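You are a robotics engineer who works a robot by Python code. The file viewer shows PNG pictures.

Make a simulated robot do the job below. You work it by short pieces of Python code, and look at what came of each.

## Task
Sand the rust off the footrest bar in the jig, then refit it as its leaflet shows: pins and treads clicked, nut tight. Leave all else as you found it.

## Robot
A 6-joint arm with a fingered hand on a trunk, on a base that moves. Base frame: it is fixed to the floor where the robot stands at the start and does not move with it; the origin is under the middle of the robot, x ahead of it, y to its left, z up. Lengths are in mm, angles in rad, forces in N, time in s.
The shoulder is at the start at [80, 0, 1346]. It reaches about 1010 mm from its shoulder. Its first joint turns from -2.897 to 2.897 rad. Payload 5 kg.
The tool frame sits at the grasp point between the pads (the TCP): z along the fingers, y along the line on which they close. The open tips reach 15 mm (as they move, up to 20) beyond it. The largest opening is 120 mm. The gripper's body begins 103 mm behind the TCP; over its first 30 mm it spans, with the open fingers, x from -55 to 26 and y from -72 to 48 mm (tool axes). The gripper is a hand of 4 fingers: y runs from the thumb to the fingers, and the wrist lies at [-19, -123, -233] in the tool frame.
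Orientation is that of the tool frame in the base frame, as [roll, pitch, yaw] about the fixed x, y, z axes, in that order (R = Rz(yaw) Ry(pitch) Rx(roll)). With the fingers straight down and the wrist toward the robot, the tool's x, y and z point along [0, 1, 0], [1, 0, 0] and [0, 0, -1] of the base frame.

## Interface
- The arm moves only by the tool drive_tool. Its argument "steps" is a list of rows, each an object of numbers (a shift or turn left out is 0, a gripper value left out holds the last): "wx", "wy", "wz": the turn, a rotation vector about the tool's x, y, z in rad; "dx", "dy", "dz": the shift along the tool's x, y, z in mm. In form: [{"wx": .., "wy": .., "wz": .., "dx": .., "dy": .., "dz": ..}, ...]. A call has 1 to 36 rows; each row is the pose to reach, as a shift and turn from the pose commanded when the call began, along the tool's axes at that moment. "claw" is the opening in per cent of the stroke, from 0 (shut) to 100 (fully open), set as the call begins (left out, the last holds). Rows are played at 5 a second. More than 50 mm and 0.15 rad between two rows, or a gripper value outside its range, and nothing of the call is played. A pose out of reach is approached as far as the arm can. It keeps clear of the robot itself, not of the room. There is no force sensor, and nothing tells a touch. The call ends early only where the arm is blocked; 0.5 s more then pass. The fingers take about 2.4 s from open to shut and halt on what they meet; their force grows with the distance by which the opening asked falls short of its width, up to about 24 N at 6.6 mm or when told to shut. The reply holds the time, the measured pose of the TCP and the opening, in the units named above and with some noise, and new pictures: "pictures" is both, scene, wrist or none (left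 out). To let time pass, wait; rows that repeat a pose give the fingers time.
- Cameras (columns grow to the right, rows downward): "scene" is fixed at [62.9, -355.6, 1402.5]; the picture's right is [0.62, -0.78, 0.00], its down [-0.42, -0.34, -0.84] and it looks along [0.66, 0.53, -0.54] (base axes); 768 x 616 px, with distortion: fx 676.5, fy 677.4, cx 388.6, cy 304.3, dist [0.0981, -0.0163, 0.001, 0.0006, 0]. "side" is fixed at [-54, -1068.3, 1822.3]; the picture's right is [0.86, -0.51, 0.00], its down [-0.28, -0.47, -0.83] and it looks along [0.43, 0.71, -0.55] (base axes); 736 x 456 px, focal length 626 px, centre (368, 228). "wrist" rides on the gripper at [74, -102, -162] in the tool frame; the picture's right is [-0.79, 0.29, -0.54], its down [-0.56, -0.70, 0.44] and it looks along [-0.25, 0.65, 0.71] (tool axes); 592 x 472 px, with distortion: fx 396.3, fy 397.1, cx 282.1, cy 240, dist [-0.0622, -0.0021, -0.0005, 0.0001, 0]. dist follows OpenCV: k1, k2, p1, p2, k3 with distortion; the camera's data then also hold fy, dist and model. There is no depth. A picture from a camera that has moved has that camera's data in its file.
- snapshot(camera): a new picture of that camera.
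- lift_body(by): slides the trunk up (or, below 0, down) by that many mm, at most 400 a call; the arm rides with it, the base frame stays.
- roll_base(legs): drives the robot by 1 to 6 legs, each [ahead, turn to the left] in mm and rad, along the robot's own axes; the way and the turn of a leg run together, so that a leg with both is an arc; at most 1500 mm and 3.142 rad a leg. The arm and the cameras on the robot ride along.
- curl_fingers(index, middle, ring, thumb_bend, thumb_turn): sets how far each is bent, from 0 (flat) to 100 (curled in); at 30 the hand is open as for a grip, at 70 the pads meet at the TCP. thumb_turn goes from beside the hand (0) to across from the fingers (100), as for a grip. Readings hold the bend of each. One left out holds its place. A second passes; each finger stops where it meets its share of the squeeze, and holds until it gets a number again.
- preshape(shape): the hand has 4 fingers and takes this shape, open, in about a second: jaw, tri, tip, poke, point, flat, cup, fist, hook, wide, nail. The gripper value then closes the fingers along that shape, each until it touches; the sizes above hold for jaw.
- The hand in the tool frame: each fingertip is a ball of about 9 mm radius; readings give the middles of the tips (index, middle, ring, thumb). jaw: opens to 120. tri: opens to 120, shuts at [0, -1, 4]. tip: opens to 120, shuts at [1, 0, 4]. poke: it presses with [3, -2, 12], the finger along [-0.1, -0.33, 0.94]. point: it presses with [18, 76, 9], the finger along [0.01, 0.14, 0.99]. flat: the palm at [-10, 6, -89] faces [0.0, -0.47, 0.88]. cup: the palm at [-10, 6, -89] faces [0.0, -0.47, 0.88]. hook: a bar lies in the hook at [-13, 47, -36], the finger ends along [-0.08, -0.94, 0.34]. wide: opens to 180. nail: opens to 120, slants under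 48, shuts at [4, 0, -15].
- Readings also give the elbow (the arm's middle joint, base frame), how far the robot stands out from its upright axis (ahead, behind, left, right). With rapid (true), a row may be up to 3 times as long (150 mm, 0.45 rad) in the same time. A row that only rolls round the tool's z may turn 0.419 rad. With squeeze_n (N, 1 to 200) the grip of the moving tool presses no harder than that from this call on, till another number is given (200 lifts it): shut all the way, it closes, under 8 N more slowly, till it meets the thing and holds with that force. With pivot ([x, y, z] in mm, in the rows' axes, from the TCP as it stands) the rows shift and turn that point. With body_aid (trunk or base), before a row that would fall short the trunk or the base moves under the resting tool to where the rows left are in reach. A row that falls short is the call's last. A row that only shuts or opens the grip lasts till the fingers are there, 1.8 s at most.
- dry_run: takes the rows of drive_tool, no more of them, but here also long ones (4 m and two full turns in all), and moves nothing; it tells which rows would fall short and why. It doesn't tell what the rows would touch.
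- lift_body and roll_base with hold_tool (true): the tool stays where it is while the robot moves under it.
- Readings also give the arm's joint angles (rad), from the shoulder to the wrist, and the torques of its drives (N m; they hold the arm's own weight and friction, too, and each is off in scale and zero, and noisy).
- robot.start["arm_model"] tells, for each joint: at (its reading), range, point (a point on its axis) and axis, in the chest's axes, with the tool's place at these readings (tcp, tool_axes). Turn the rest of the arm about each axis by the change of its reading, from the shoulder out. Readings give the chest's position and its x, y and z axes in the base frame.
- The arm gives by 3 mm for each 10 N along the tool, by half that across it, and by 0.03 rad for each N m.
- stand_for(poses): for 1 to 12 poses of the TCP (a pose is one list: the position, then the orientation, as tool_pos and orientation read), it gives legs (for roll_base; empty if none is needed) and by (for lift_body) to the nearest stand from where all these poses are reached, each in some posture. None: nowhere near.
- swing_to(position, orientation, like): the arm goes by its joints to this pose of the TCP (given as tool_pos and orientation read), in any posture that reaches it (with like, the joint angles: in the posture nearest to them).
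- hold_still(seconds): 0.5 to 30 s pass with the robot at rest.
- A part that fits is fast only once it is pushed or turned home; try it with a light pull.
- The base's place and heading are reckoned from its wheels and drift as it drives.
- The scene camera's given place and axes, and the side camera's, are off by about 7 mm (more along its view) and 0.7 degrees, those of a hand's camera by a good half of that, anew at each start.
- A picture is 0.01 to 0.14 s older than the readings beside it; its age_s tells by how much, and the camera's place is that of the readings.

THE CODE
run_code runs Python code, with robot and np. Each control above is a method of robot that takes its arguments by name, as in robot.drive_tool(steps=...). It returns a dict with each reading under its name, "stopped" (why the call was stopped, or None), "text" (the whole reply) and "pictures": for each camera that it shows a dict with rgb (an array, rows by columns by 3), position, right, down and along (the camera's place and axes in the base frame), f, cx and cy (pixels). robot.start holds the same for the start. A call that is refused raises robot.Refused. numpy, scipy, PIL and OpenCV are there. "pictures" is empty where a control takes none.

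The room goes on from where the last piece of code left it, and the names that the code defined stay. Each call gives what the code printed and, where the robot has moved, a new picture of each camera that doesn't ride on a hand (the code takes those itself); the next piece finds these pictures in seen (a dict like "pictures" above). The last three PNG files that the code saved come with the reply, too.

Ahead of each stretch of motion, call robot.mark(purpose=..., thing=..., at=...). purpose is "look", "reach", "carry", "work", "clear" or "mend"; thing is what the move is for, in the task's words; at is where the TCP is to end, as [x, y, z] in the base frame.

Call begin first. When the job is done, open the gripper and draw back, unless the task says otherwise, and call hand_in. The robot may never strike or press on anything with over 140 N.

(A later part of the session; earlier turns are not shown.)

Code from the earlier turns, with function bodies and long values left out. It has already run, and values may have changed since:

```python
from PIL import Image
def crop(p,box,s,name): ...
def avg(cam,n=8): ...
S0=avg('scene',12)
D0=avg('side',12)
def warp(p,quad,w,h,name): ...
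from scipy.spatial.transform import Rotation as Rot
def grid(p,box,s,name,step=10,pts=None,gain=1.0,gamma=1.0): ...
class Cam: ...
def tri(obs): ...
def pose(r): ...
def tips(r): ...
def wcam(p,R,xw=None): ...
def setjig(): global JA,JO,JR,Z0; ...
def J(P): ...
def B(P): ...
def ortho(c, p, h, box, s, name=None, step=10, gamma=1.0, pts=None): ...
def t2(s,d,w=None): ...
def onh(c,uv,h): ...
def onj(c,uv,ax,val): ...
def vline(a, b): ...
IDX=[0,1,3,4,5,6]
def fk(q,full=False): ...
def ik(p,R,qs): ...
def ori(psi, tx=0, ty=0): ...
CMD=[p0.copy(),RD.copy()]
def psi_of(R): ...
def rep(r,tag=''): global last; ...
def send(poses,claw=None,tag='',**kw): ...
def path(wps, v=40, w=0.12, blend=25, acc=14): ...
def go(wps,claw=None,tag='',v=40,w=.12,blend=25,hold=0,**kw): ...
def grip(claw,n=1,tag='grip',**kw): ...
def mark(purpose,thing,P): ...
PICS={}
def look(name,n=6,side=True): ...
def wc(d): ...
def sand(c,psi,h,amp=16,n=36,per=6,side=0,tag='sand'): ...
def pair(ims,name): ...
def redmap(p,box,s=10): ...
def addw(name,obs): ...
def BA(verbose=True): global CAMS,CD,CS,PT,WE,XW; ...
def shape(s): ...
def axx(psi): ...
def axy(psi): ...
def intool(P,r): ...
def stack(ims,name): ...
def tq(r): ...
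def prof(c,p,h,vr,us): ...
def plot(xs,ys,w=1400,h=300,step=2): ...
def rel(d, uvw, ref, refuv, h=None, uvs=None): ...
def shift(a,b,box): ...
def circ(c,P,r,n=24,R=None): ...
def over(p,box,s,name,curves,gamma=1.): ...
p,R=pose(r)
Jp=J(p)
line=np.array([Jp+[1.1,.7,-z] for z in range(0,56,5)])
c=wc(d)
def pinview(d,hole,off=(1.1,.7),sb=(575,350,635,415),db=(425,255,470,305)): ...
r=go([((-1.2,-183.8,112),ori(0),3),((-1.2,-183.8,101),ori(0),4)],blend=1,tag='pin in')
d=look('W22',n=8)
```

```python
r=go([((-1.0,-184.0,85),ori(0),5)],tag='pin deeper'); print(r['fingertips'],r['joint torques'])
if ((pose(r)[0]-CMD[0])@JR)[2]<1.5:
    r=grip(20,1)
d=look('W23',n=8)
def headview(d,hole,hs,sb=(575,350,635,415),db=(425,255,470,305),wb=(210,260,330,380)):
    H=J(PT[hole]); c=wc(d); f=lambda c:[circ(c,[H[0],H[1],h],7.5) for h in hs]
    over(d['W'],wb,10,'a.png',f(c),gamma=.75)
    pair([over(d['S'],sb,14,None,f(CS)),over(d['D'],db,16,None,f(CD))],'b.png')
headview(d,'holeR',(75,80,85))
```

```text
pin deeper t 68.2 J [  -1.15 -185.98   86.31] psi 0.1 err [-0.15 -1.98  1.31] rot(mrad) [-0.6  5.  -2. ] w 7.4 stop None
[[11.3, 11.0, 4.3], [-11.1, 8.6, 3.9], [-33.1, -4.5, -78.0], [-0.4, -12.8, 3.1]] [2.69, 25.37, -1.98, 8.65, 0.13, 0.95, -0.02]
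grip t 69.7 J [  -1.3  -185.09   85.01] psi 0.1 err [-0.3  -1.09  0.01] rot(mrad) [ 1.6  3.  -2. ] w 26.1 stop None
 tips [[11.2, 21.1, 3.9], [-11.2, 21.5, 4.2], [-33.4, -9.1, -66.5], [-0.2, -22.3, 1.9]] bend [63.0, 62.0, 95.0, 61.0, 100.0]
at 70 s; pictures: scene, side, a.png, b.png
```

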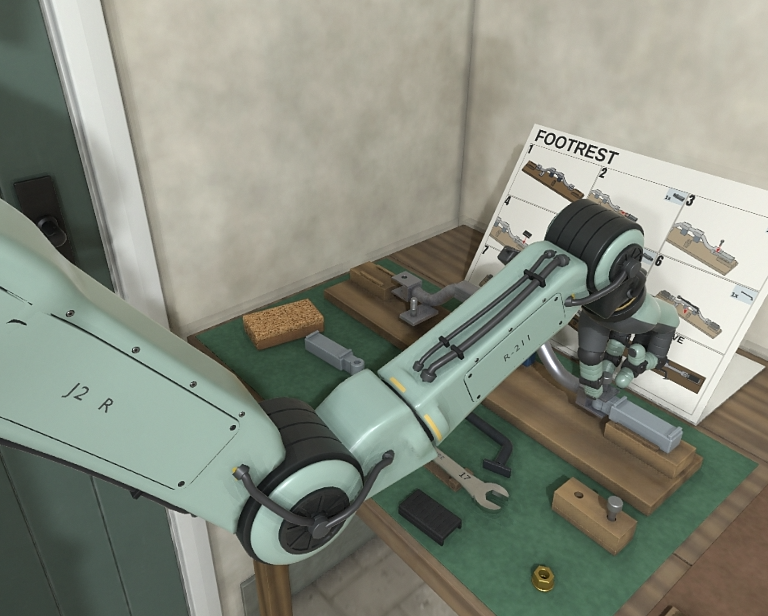

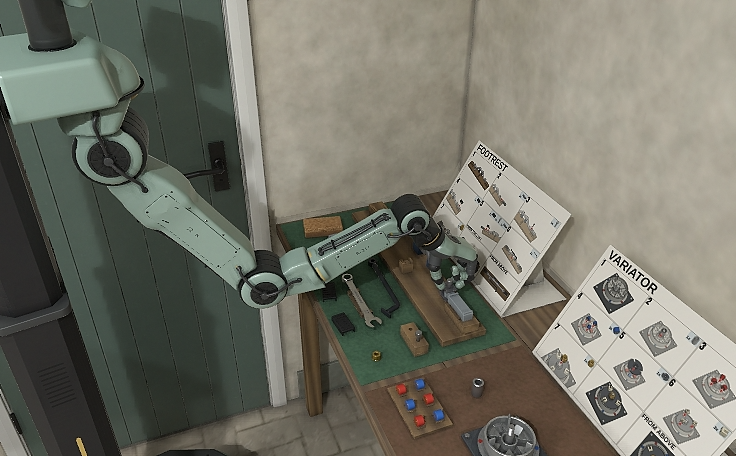

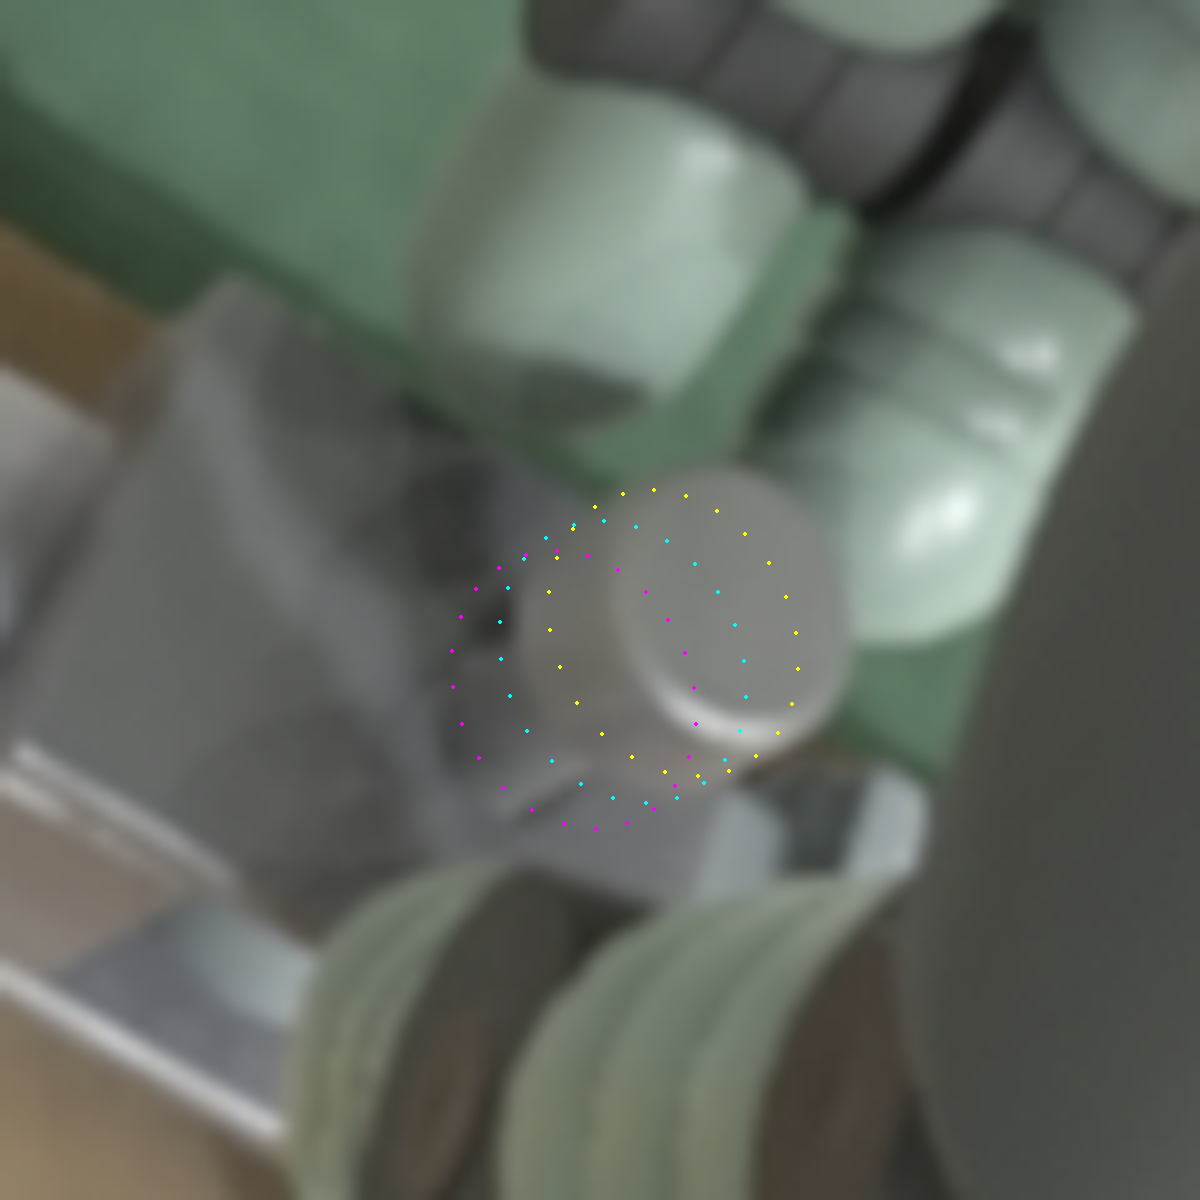

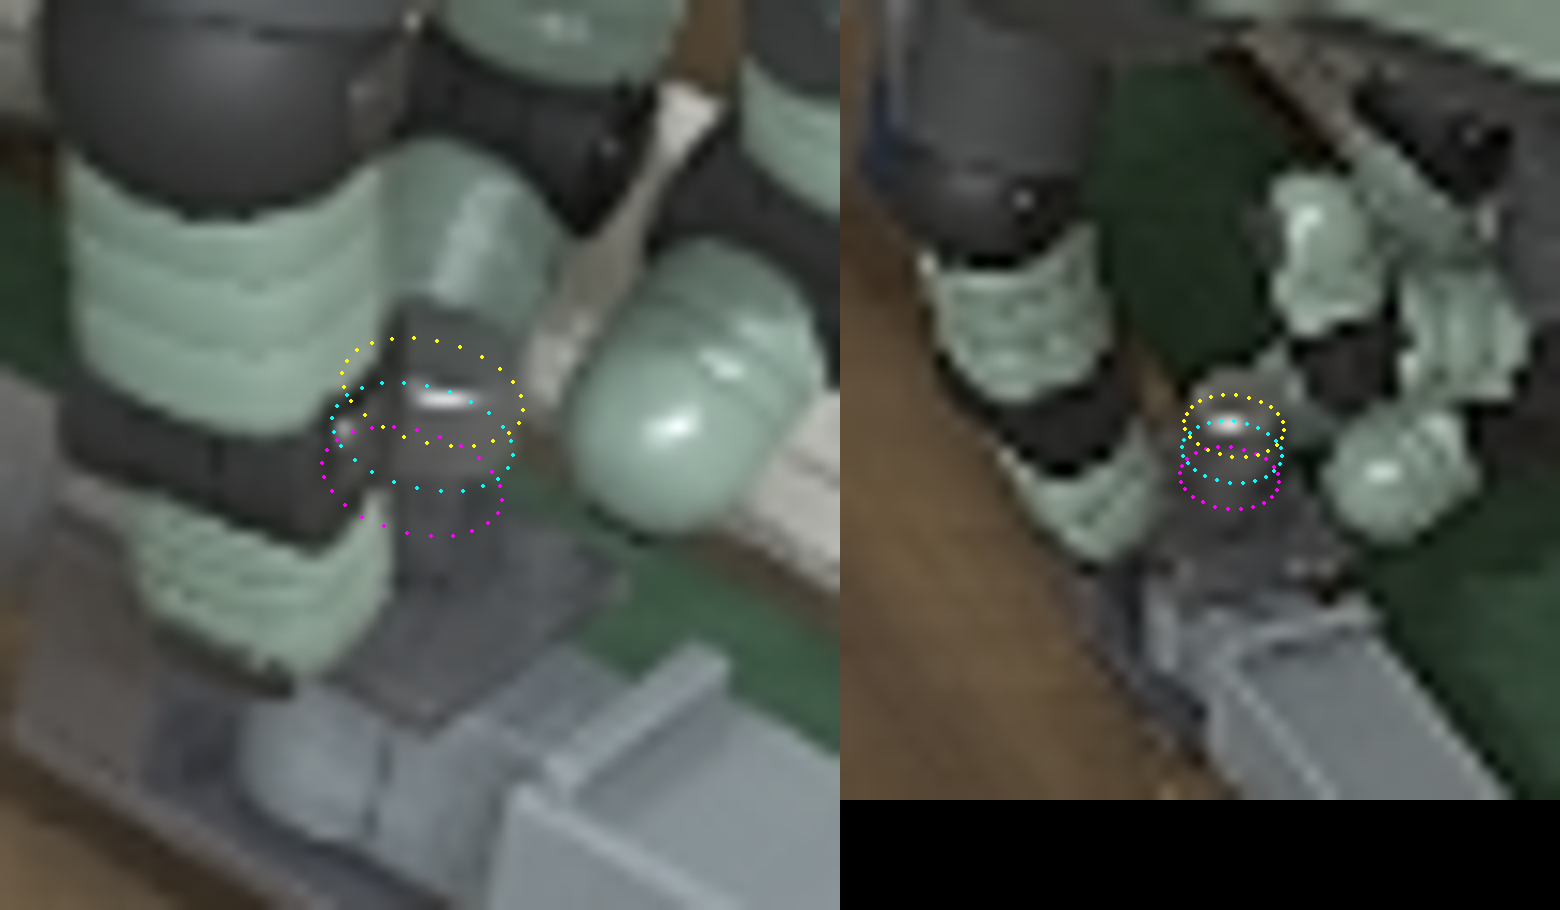

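```python
r=go([((-1.8,-184.0,110),ori(0),14)],tag='rise')
r=grip(0,1,squeeze_n=20)
T0q=tq(r); print(T0q)
r=go([((-1.8,-184.0,104),ori(0),6),((-1.8,-184.0,90),ori(0),4)],blend=1,tag='press pin'); print(r['fingertips'],tq(r)-T0q)
d=look('W24',n=8); headview(d,'holeR',(75,80,85))
```

```text
rise t 70.7 J [  -2.22 -185.66  110.01] psi 0.1 err [-0.42 -1.66  0.01] rot(mrad) [-0.6  3.  -2. ] w 26.3 stop None
grip t 72.6 J [  -2.14 -185.54  109.81] psi 0.1 err [-0.34 -1.54 -0.19] rot(mrad) [ 1.6  3.  -2. ] w 0.1 stop None
 tips [[11.2, 6.3, 4.5], [-11.2, 3.9, 3.6], [-32.8, -8.9, -65.9], [0.1, -9.5, 2.7]] bend [70.0, 71.0, 95.0, 71.0, 100.0]
[ 2.84 27.97 -2.23 10.3   0.19  1.28  0.03]
press pin t 74.1 J [  -0.58 -185.78   92.41] psi 0.0 err [ 1.22 -1.78  2.41] rot(mrad) [-1.6  1.  -0. ] w 0.1 stop None
[[11.3, 4.0, 3.4], [-10.3, 1.9, 2.5], [-32.7, -4.9, -78.1], [1.2, -4.9, 2.1]] [-0.88 -4.69  0.12 -2.35  0.04 -0.49  0.02]
at 74 s; pictures: scene, side, a.png, b.png
```

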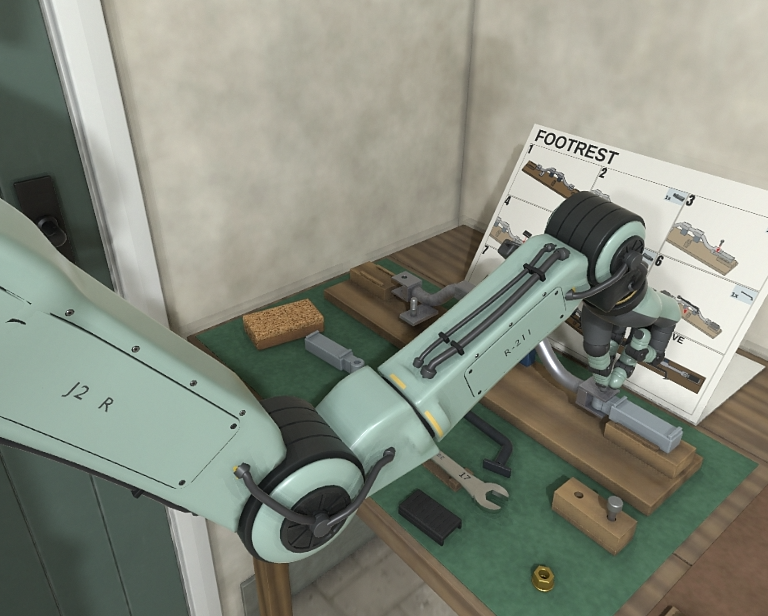

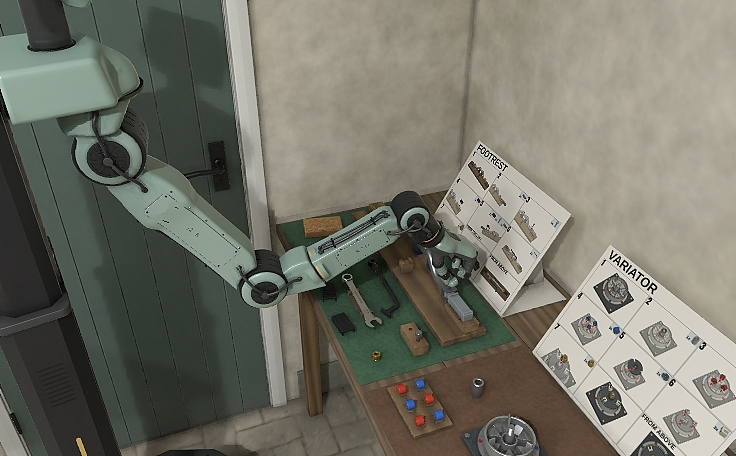

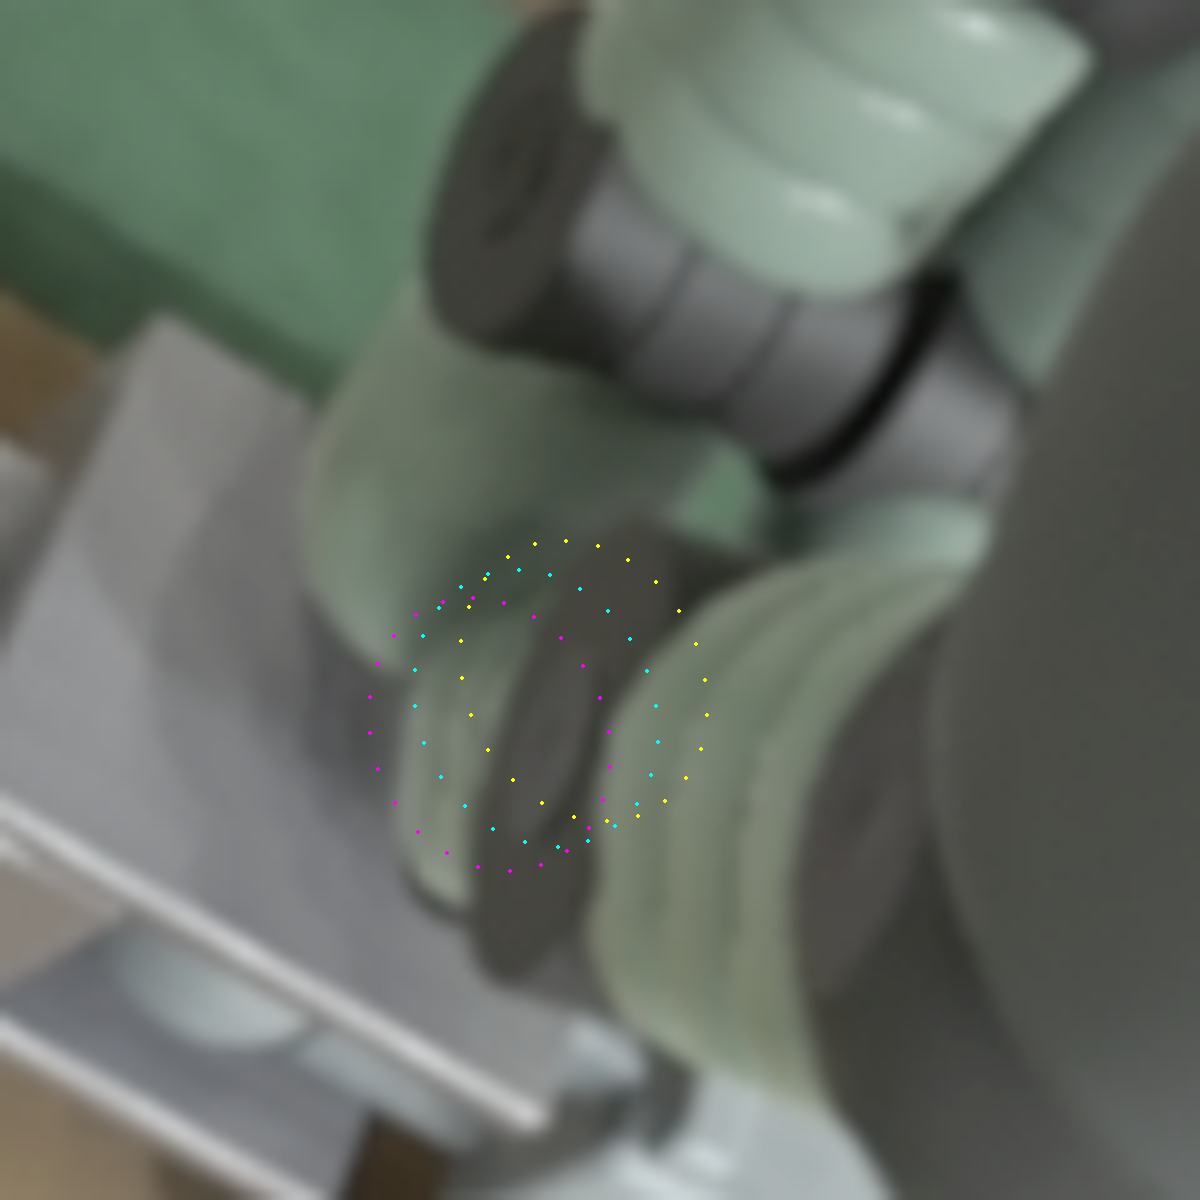

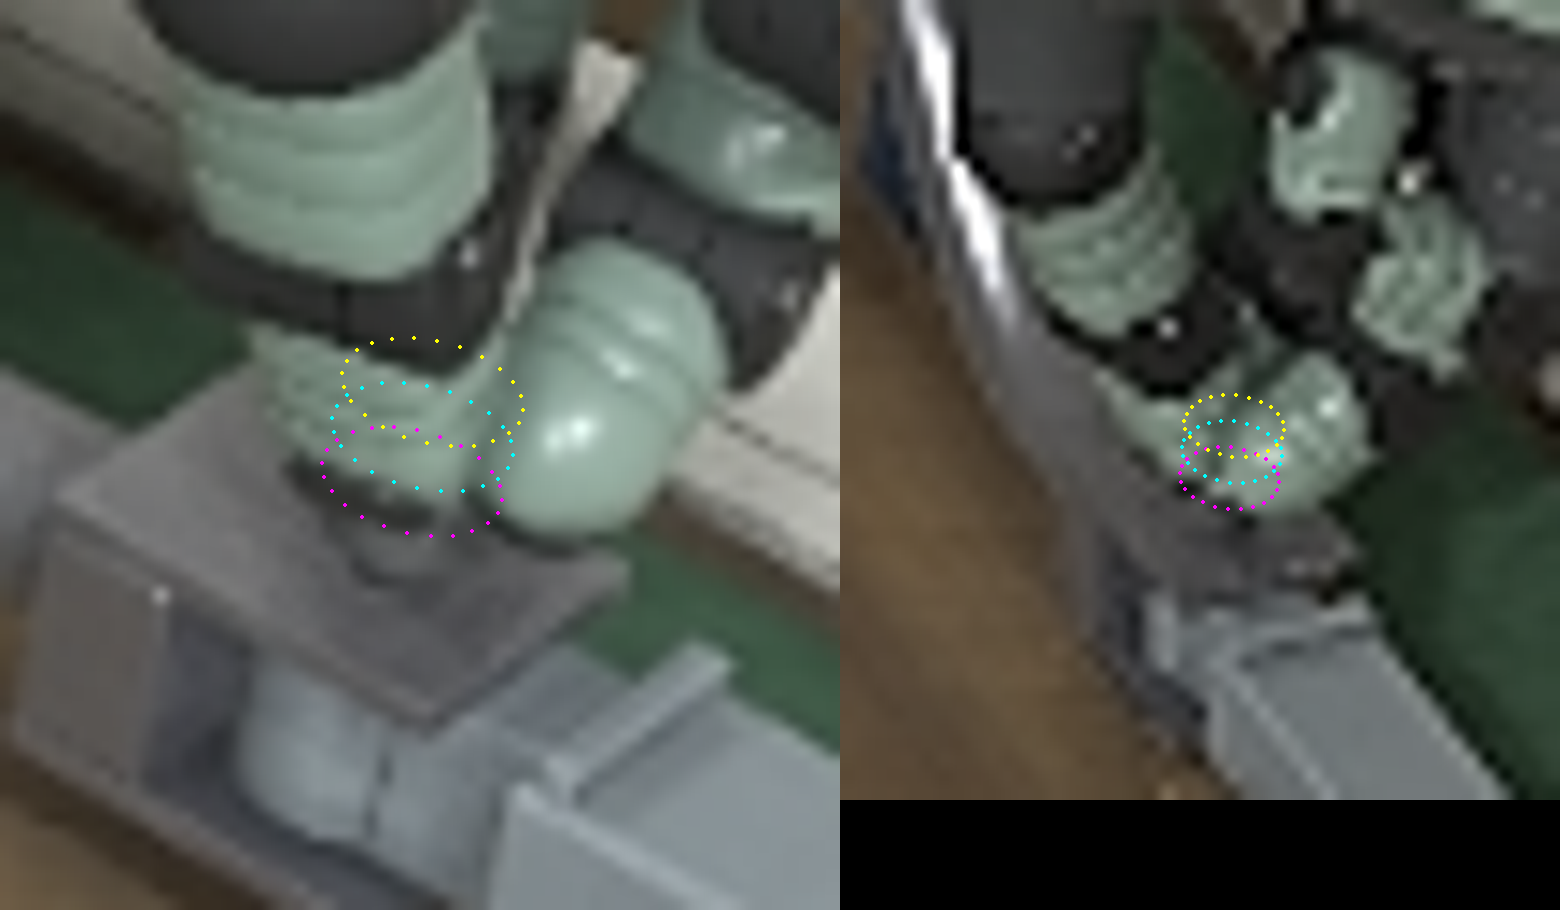

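```python
def jac(q):
    p,R=fk(q); Jm=np.zeros((6,7))
    for i in IDX:
        qq=np.array(q,float); qq[i]+=1e-4; a,b=fk(qq); Jm[:3,i]=(a-p)/1e-4/1000; Jm[3:,i]=Rot.from_matrix(b@R.T).as_rotvec()/1e-4
    return Jm
def force(r,t0):
    Jm=jac(r['joint angles'])[:3][:,IDX]; w=np.array([1/.3,1/.5,1/.3,1/.15,1/.15,1/.06])
    f=np.linalg.lstsq(Jm.T*w[:,None],(tq(r)-t0)[IDX]*w,rcond=None)[0]; return (f@JR).round(1)
print(force(r,T0q))
for h in(84,78):
    r=go([((-2.5,-184.0,h),ori(0),4)],tag='press pin'); print(r['fingertips'],force(r,T0q))
d=look('W25',n=8); headview(d,'holeR',(66,75))
```

```text
[ 0.9  1.1 -6.3]
press pin t 74.8 J [  -2.82 -185.76   88.81] psi 0.0 err [-0.32 -1.76  4.81] rot(mrad) [-3.6  1.  -0. ] w 0.1 stop None
[[11.3, 4.0, 3.4], [-10.3, 1.9, 2.5], [-32.7, -4.9, -78.1], [1.2, -4.9, 2.1]] [ 0.5  1.1 -7.8]
press pin t 75.5 J [  -2.08 -185.33   88.21] psi 0.1 err [ 0.42 -1.33 10.21] rot(mrad) [-10.6   0.   -2. ] w 0.1 stop None
[[11.3, 4.0, 3.4], [-12.4, 1.4, 1.6], [-32.7, -4.9, -78.1], [1.2, -4.9, 2.1]] [  2.8   0.8 -18.7]
at 76 s; pictures: scene, side, a.png, b.png
```

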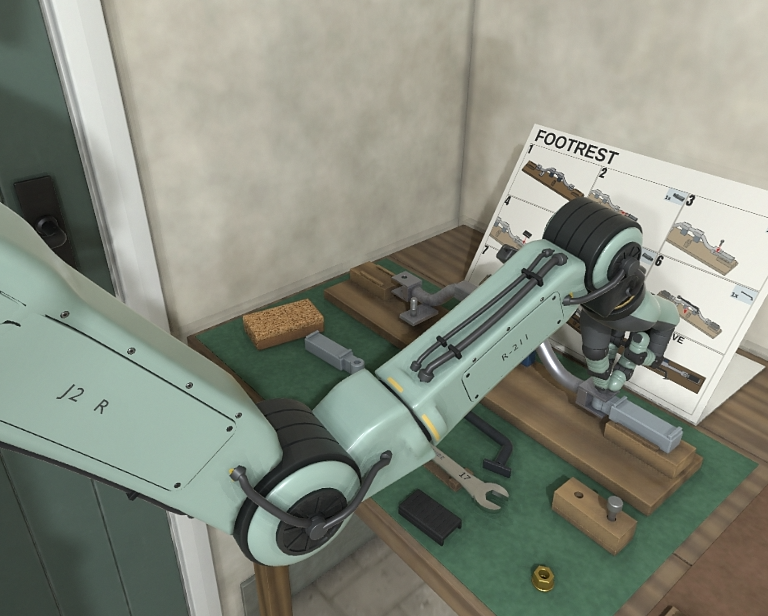

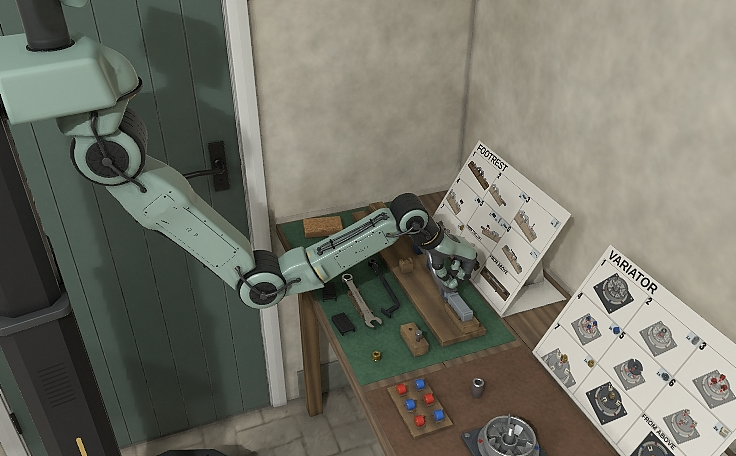

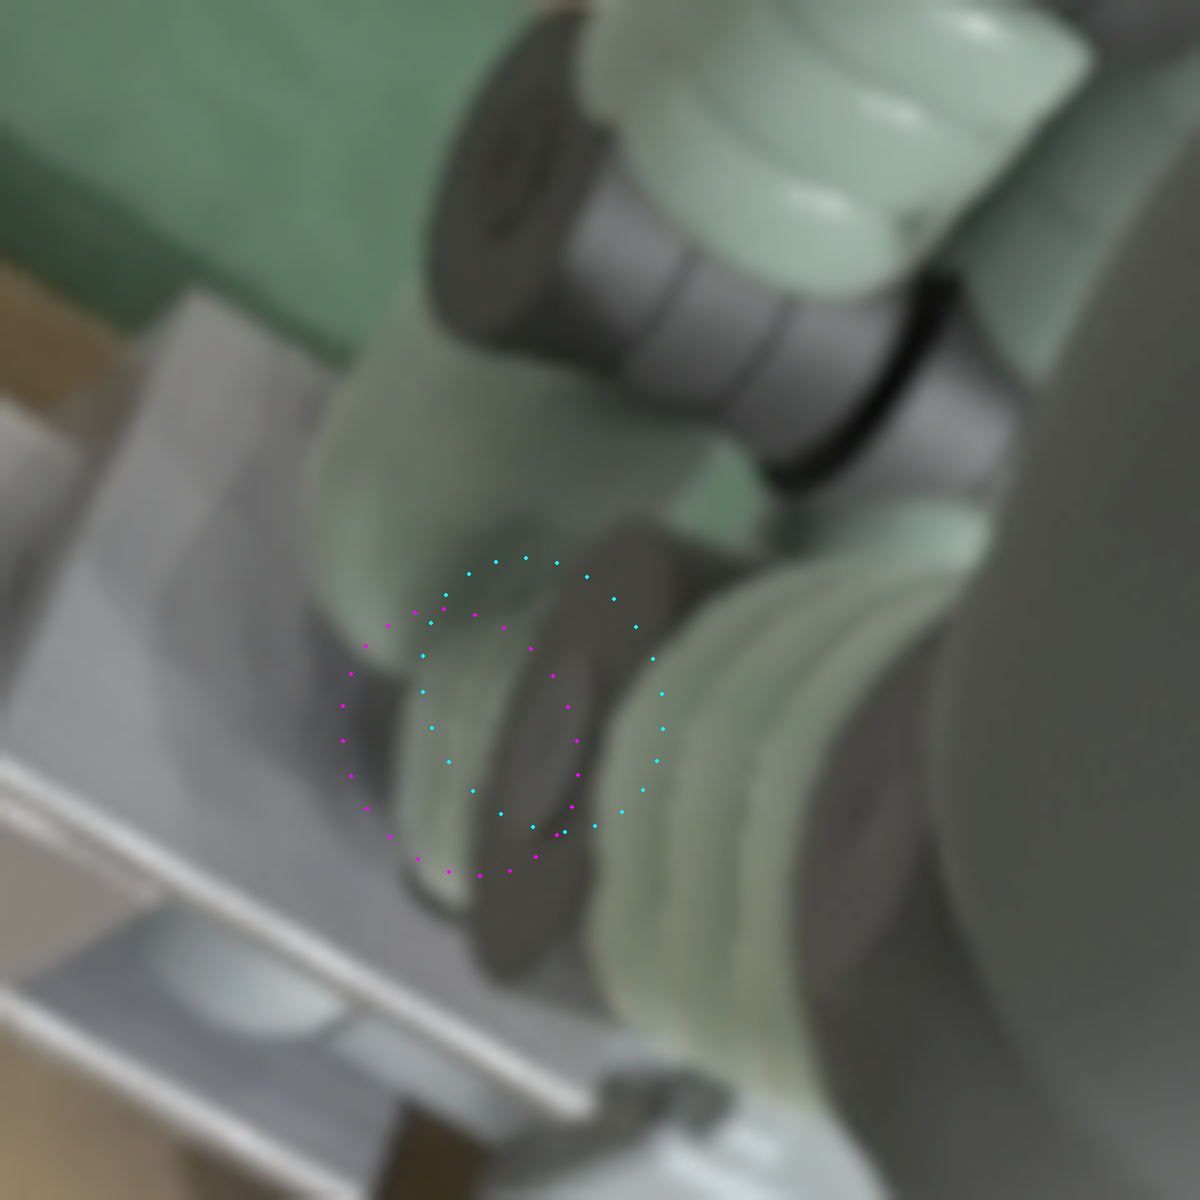

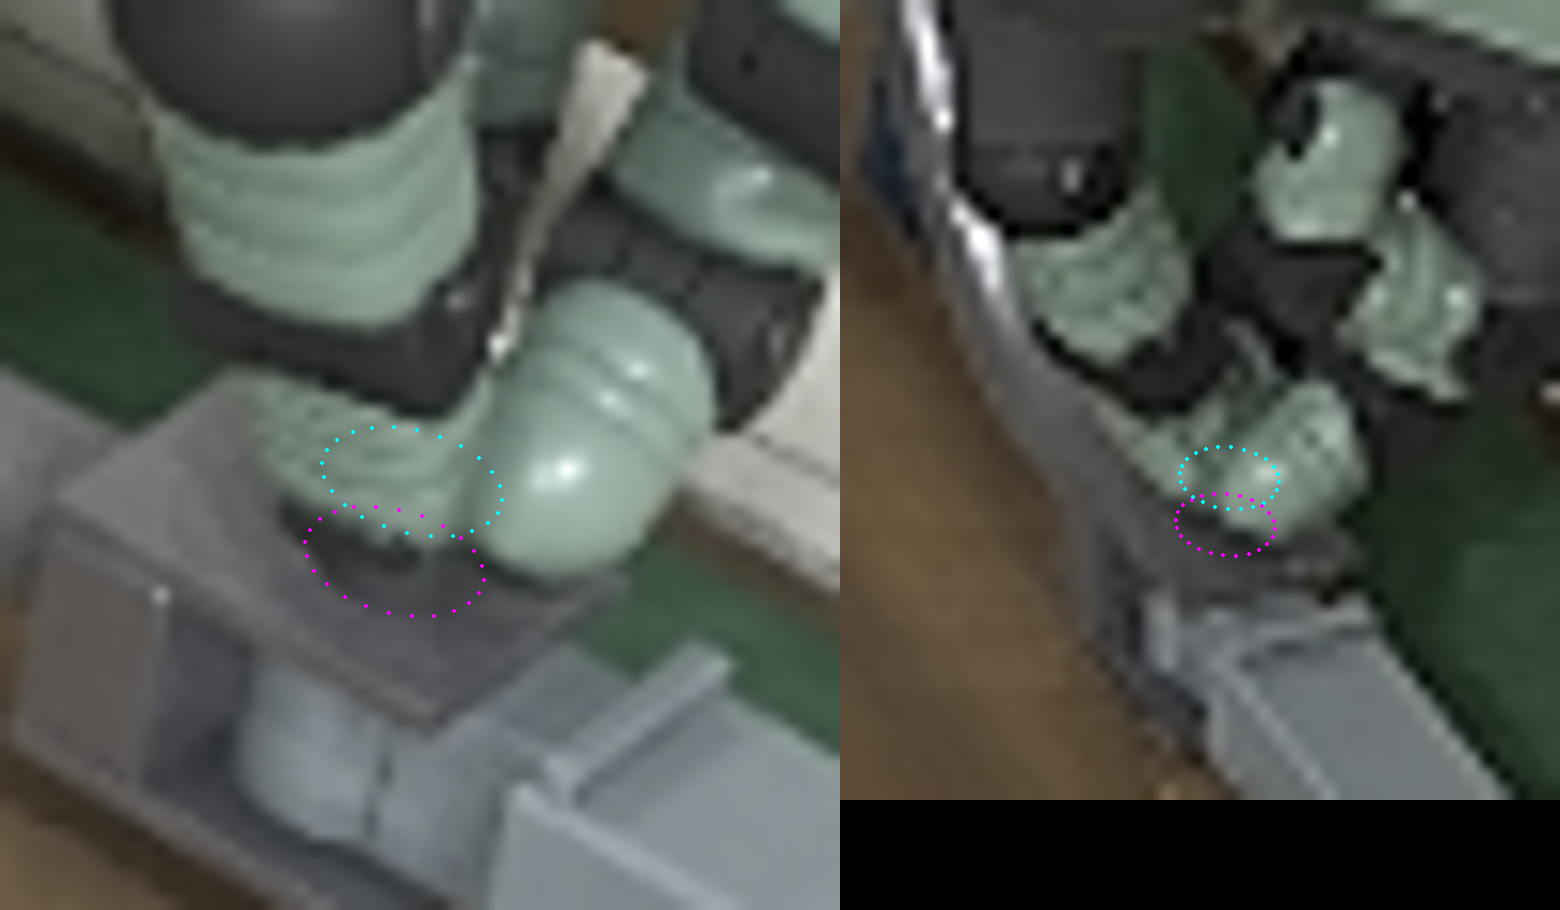

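```python
r=go([((-4.0,-184.0,68),ori(0),5)],tag='press pin'); print(r['fingertips'],force(r,T0q))
d=look('W26',n=6,side=False); print(shift(PICS['W25']['W'],d['W'],(212,282,240,345)),shift(PICS['W25']['S'],d['S'],(590,372,628,395)))
ortho(CS,S0,13,(-300,-225,-215,30),6,'a.png',10,gamma=.6)
ortho(CD,D0,13,(-300,-225,-215,30),6,'b.png',10,gamma=.6)
grid(S0,(390,480,470,555),16,'c.png',5,gamma=.6)
```

```text
press pin t 76.4 J [  -2.27 -185.36   87.71] psi 0.2 err [ 1.73 -1.36 19.71] rot(mrad) [-18.6   0.   -4. ] w 0.1 stop None
[[11.3, 4.0, 3.4], [-12.4, 1.4, 1.6], [-32.7, -4.9, -78.1], [1.2, -4.9, 2.1]] [  2.7   0.8 -34.1]
(array([ 0.25, -0.5 ]), 0.9473281502723694) (array([-0.12,  0.38]), 0.9506878852844238)
at 76 s; pictures: scene, side, a.png, b.png, c.png
```

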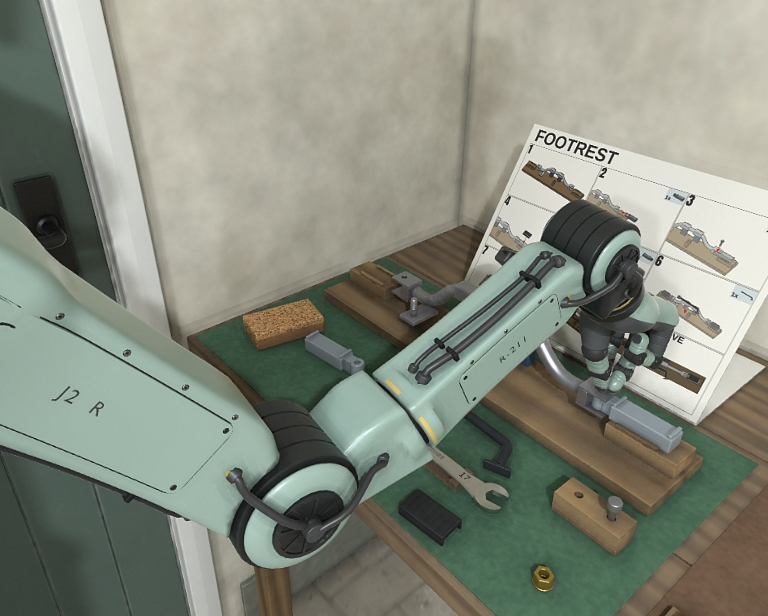

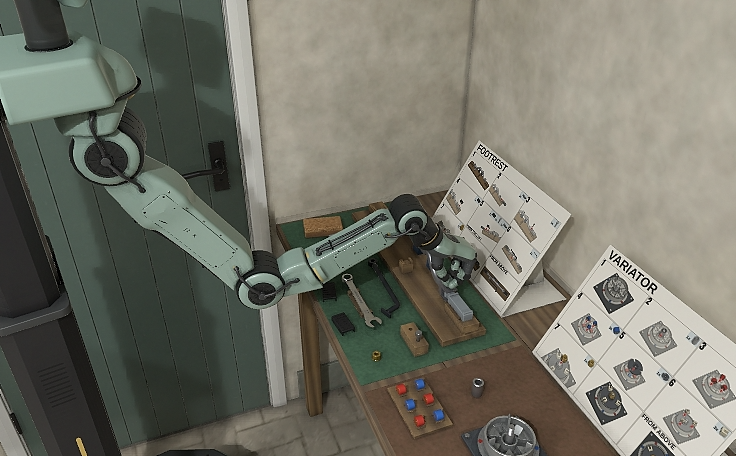

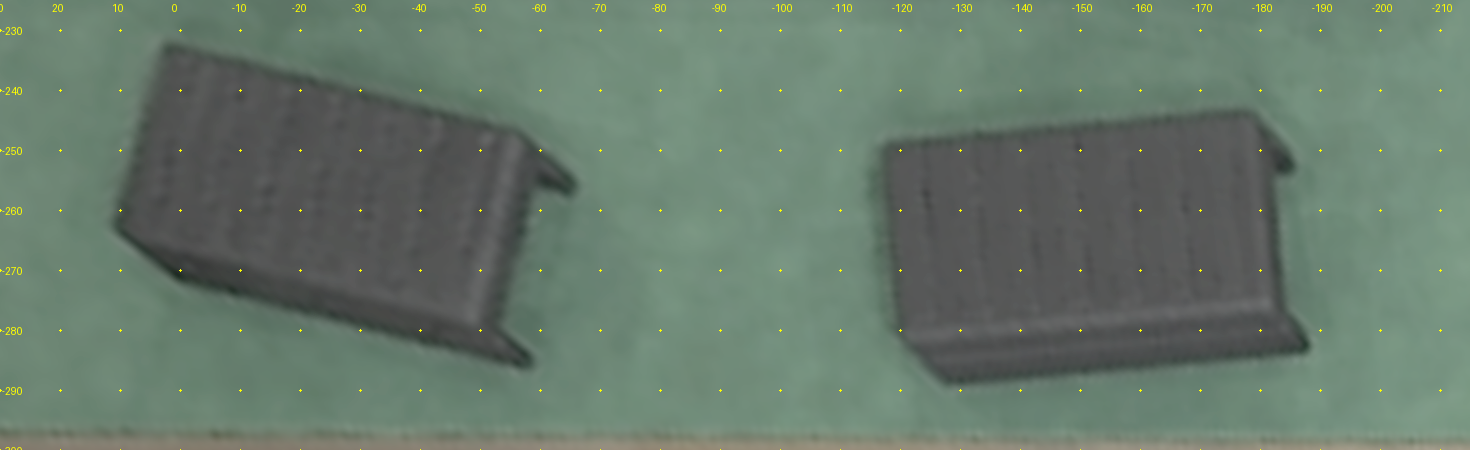

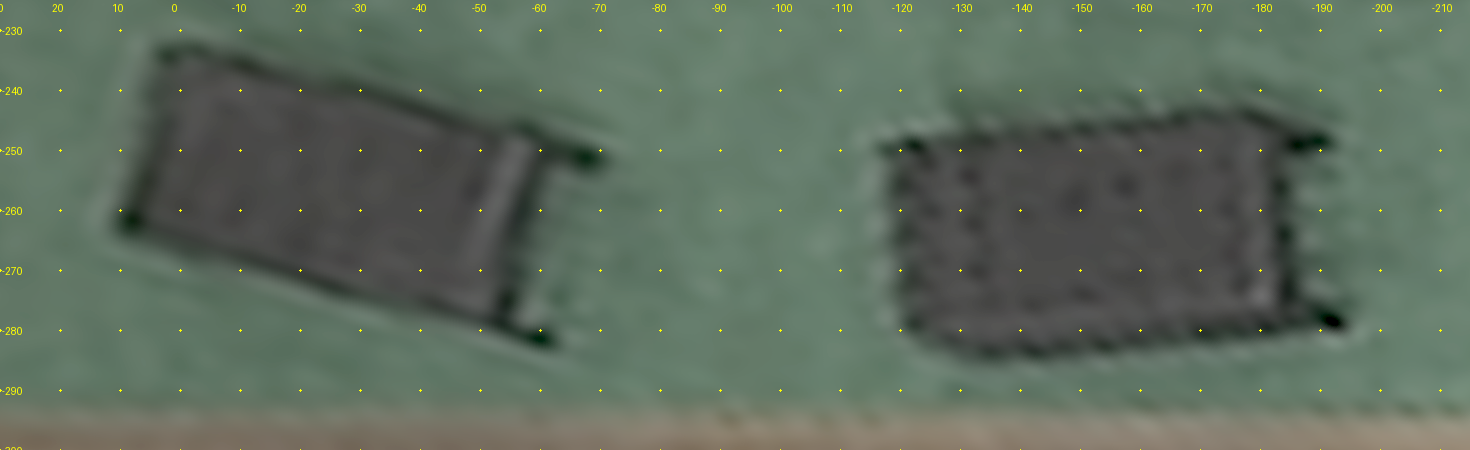

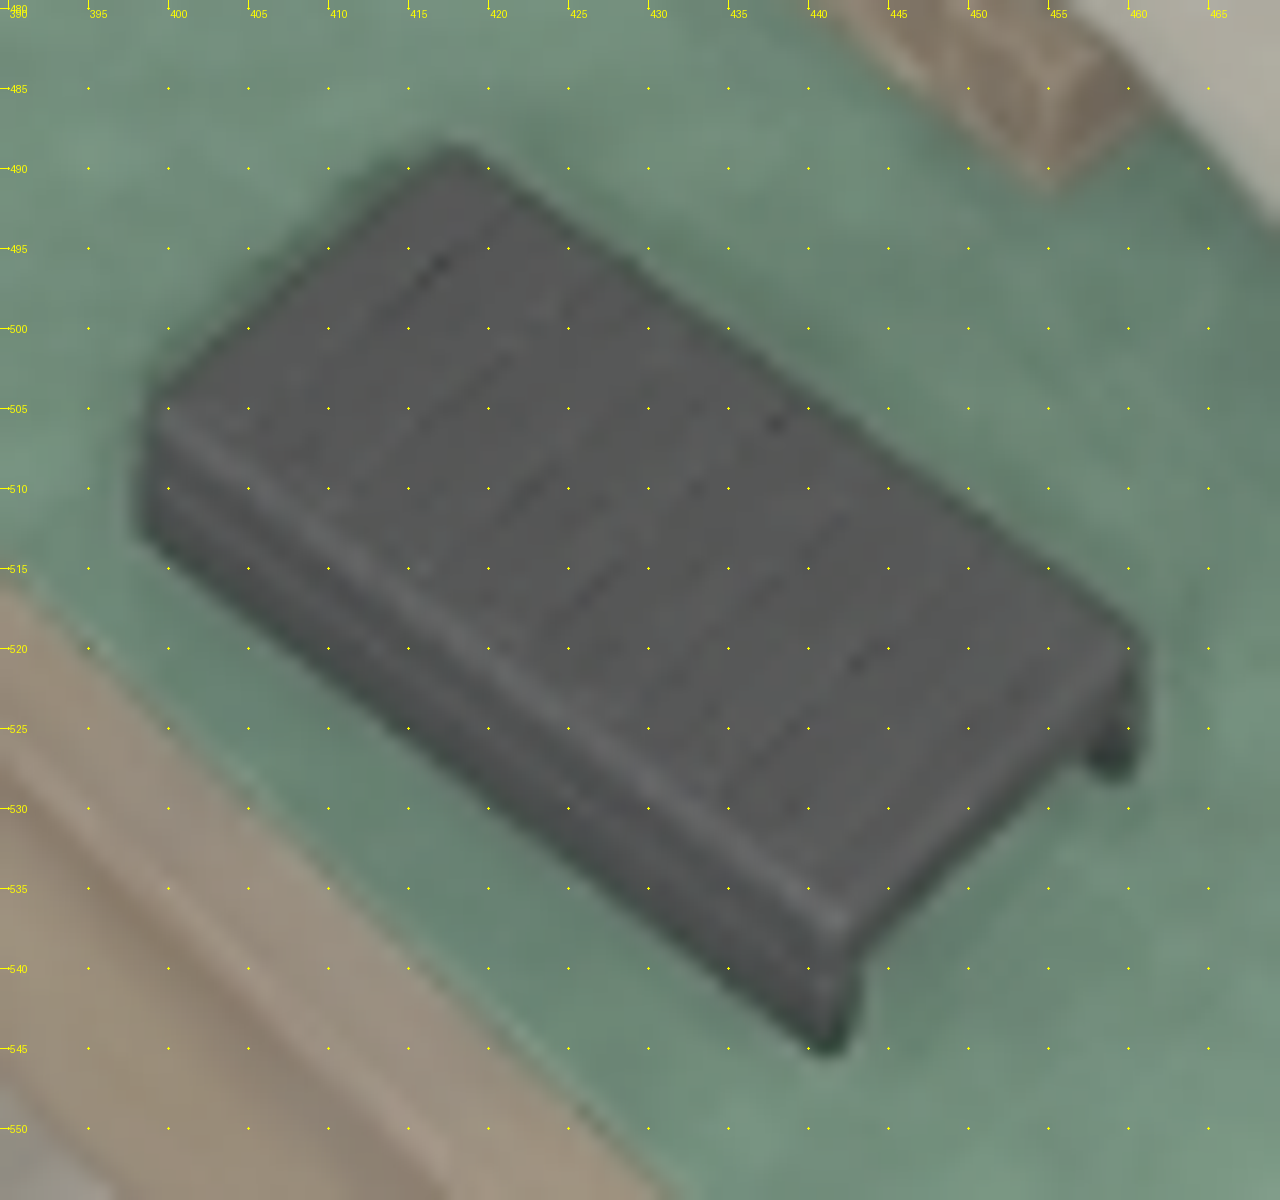

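```python
T2=np.array([-262.2,-149.5]); PT2=4.9
mark('clear','right pin',(-2,-184,112))
r=go([((-2.5,-184.0,110),ori(0),14)],tag='off pin')
d=look('W27',n=8); headview(d,'holeR',(66.1,75.3),wb=(190,280,310,400))
```

```text
off pin t 77.7 J [  -2.47 -186.61  109.41] psi 0.1 err [ 0.03 -2.61 -0.59] rot(mrad) [ 1.6 -0.  -2. ] w 0.1 stop None
at 78 s; pictures: scene, side, a.png, b.png
```

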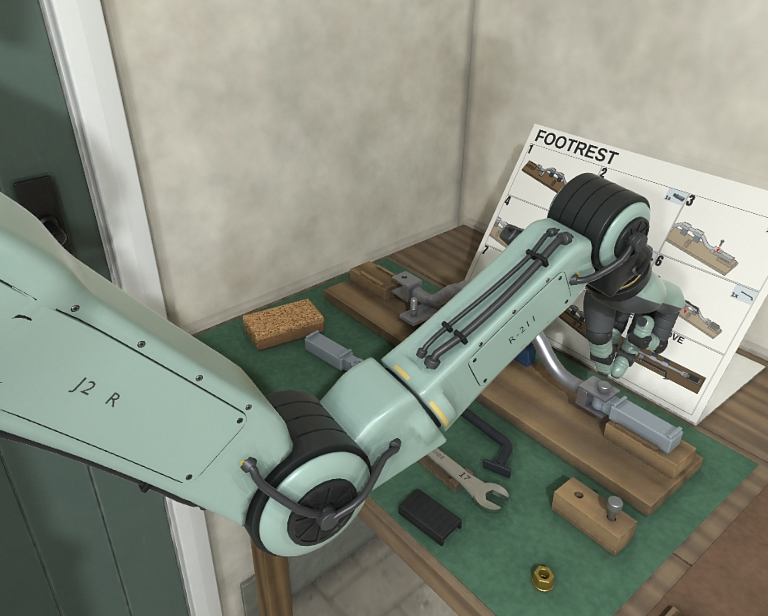

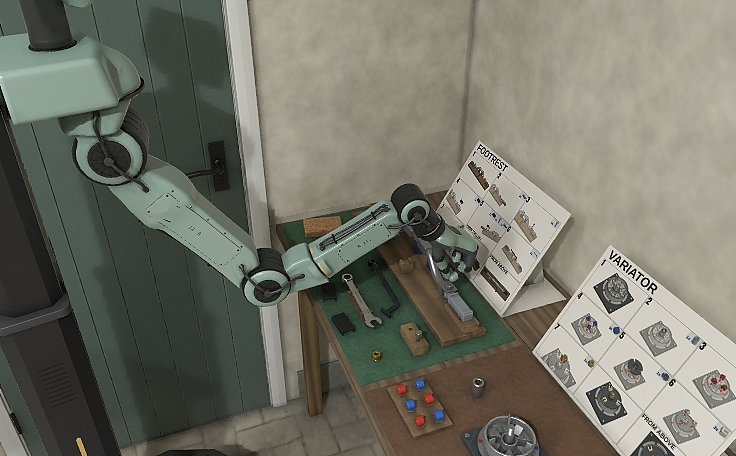

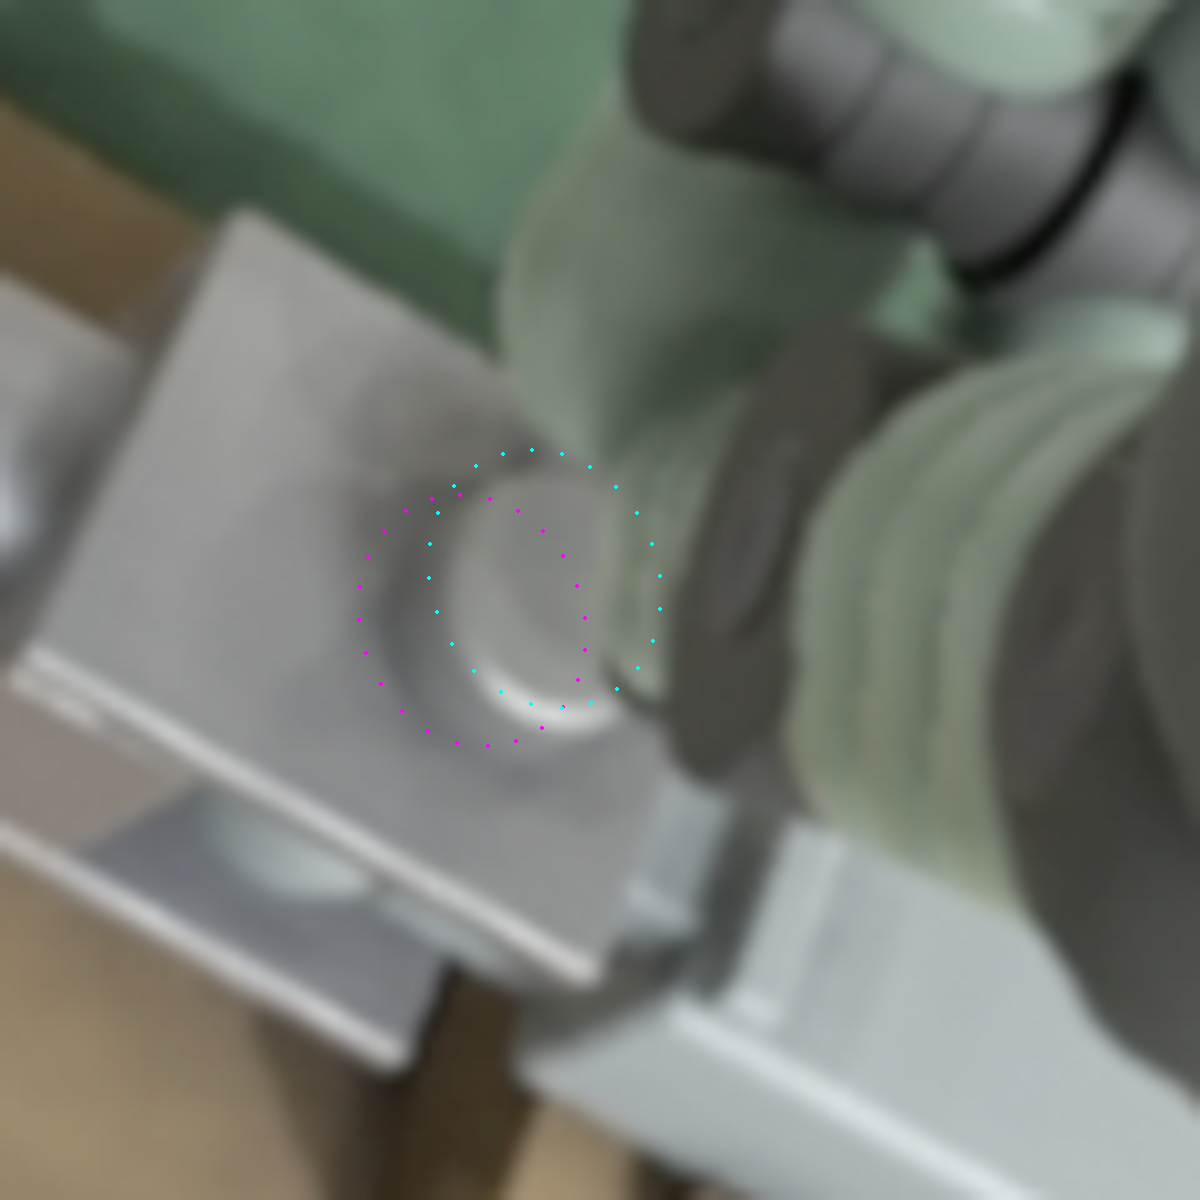

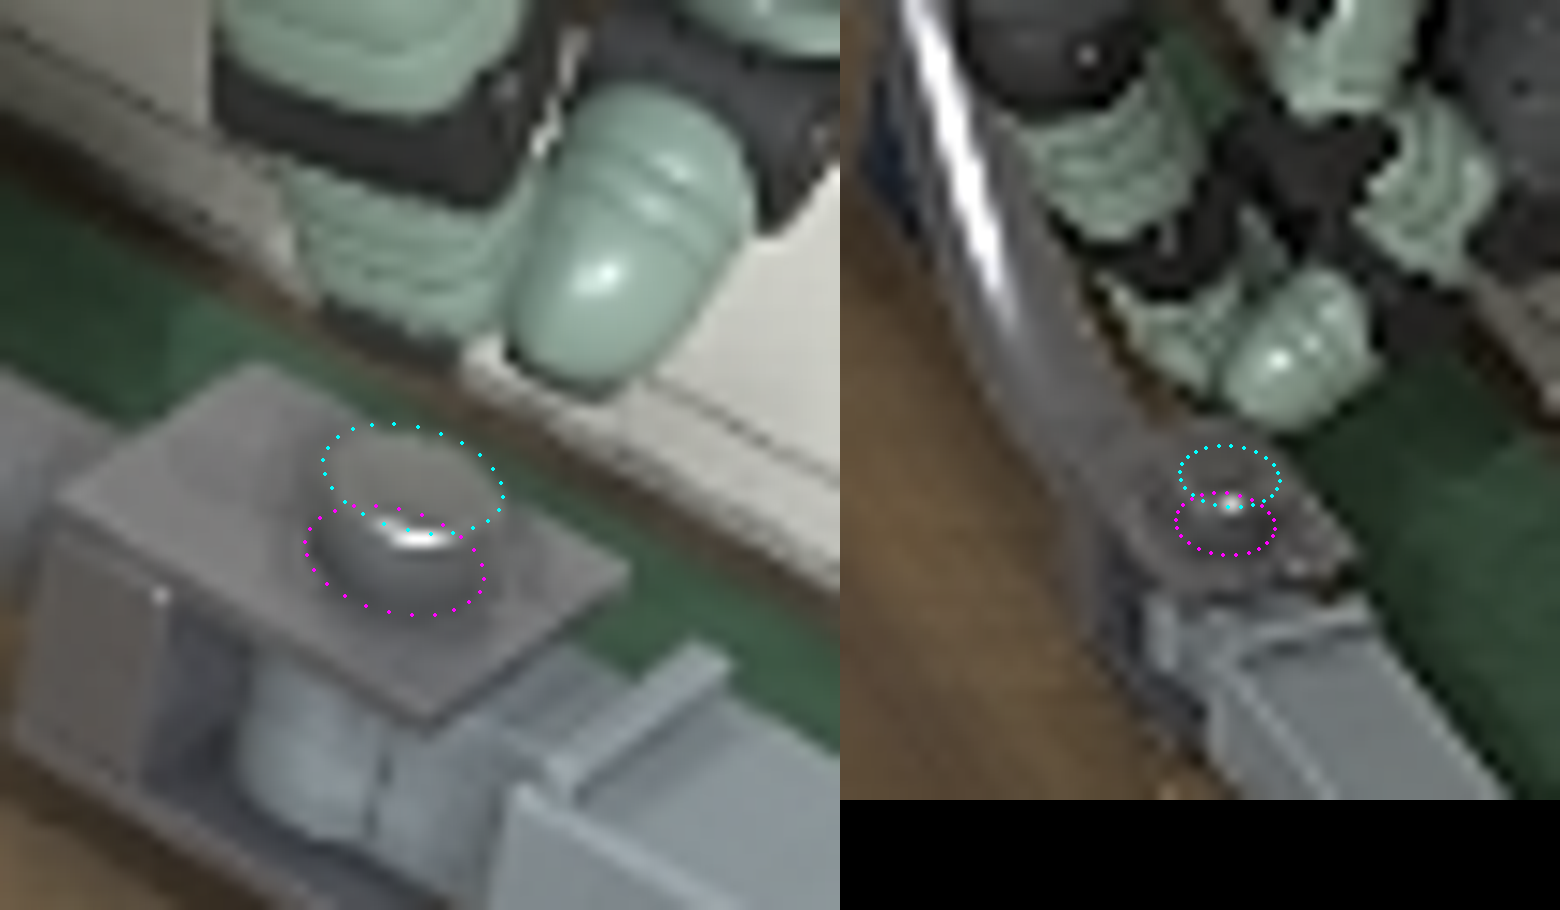

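```python
mark('reach','right tread',(T2[0],T2[1],14))
r=go([((-200,-158,95),ori(3)),((T2[0]+1.3,T2[1]+1,75),ori(PT2)),((T2[0]+1.3,T2[1]+1,42),ori(PT2),18)],claw=37,blend=30,tag='over tread',squeeze_n=14); print(r['fingertips'])
d=look('W28',side=False); Image.fromarray(d['W']['rgb']).resize((1184,944),Image.LANCZOS).save('a.png')
stack([ortho(wc(d),d['W'],13,(-295,-195,-195,-105),9,None,10,gamma=.6),ortho(CS,S0,13,(-295,-235,-195,-105),9,None,10,gamma=.6)],'b.png')
```

```text
over tread t 80.2 J [-260.92 -148.75   42.31] psi 4.8 err [-0.02 -0.25  0.31] rot(mrad) [0.6 3.  1.5] w 42.5 stop None
[[11.6, 31.4, 4.3], [-11.3, 31.8, 3.8], [-33.3, -7.9, -65.4], [0.2, -32.5, 4.5]]
at 80 s; pictures: scene, side, a.png, b.png
```

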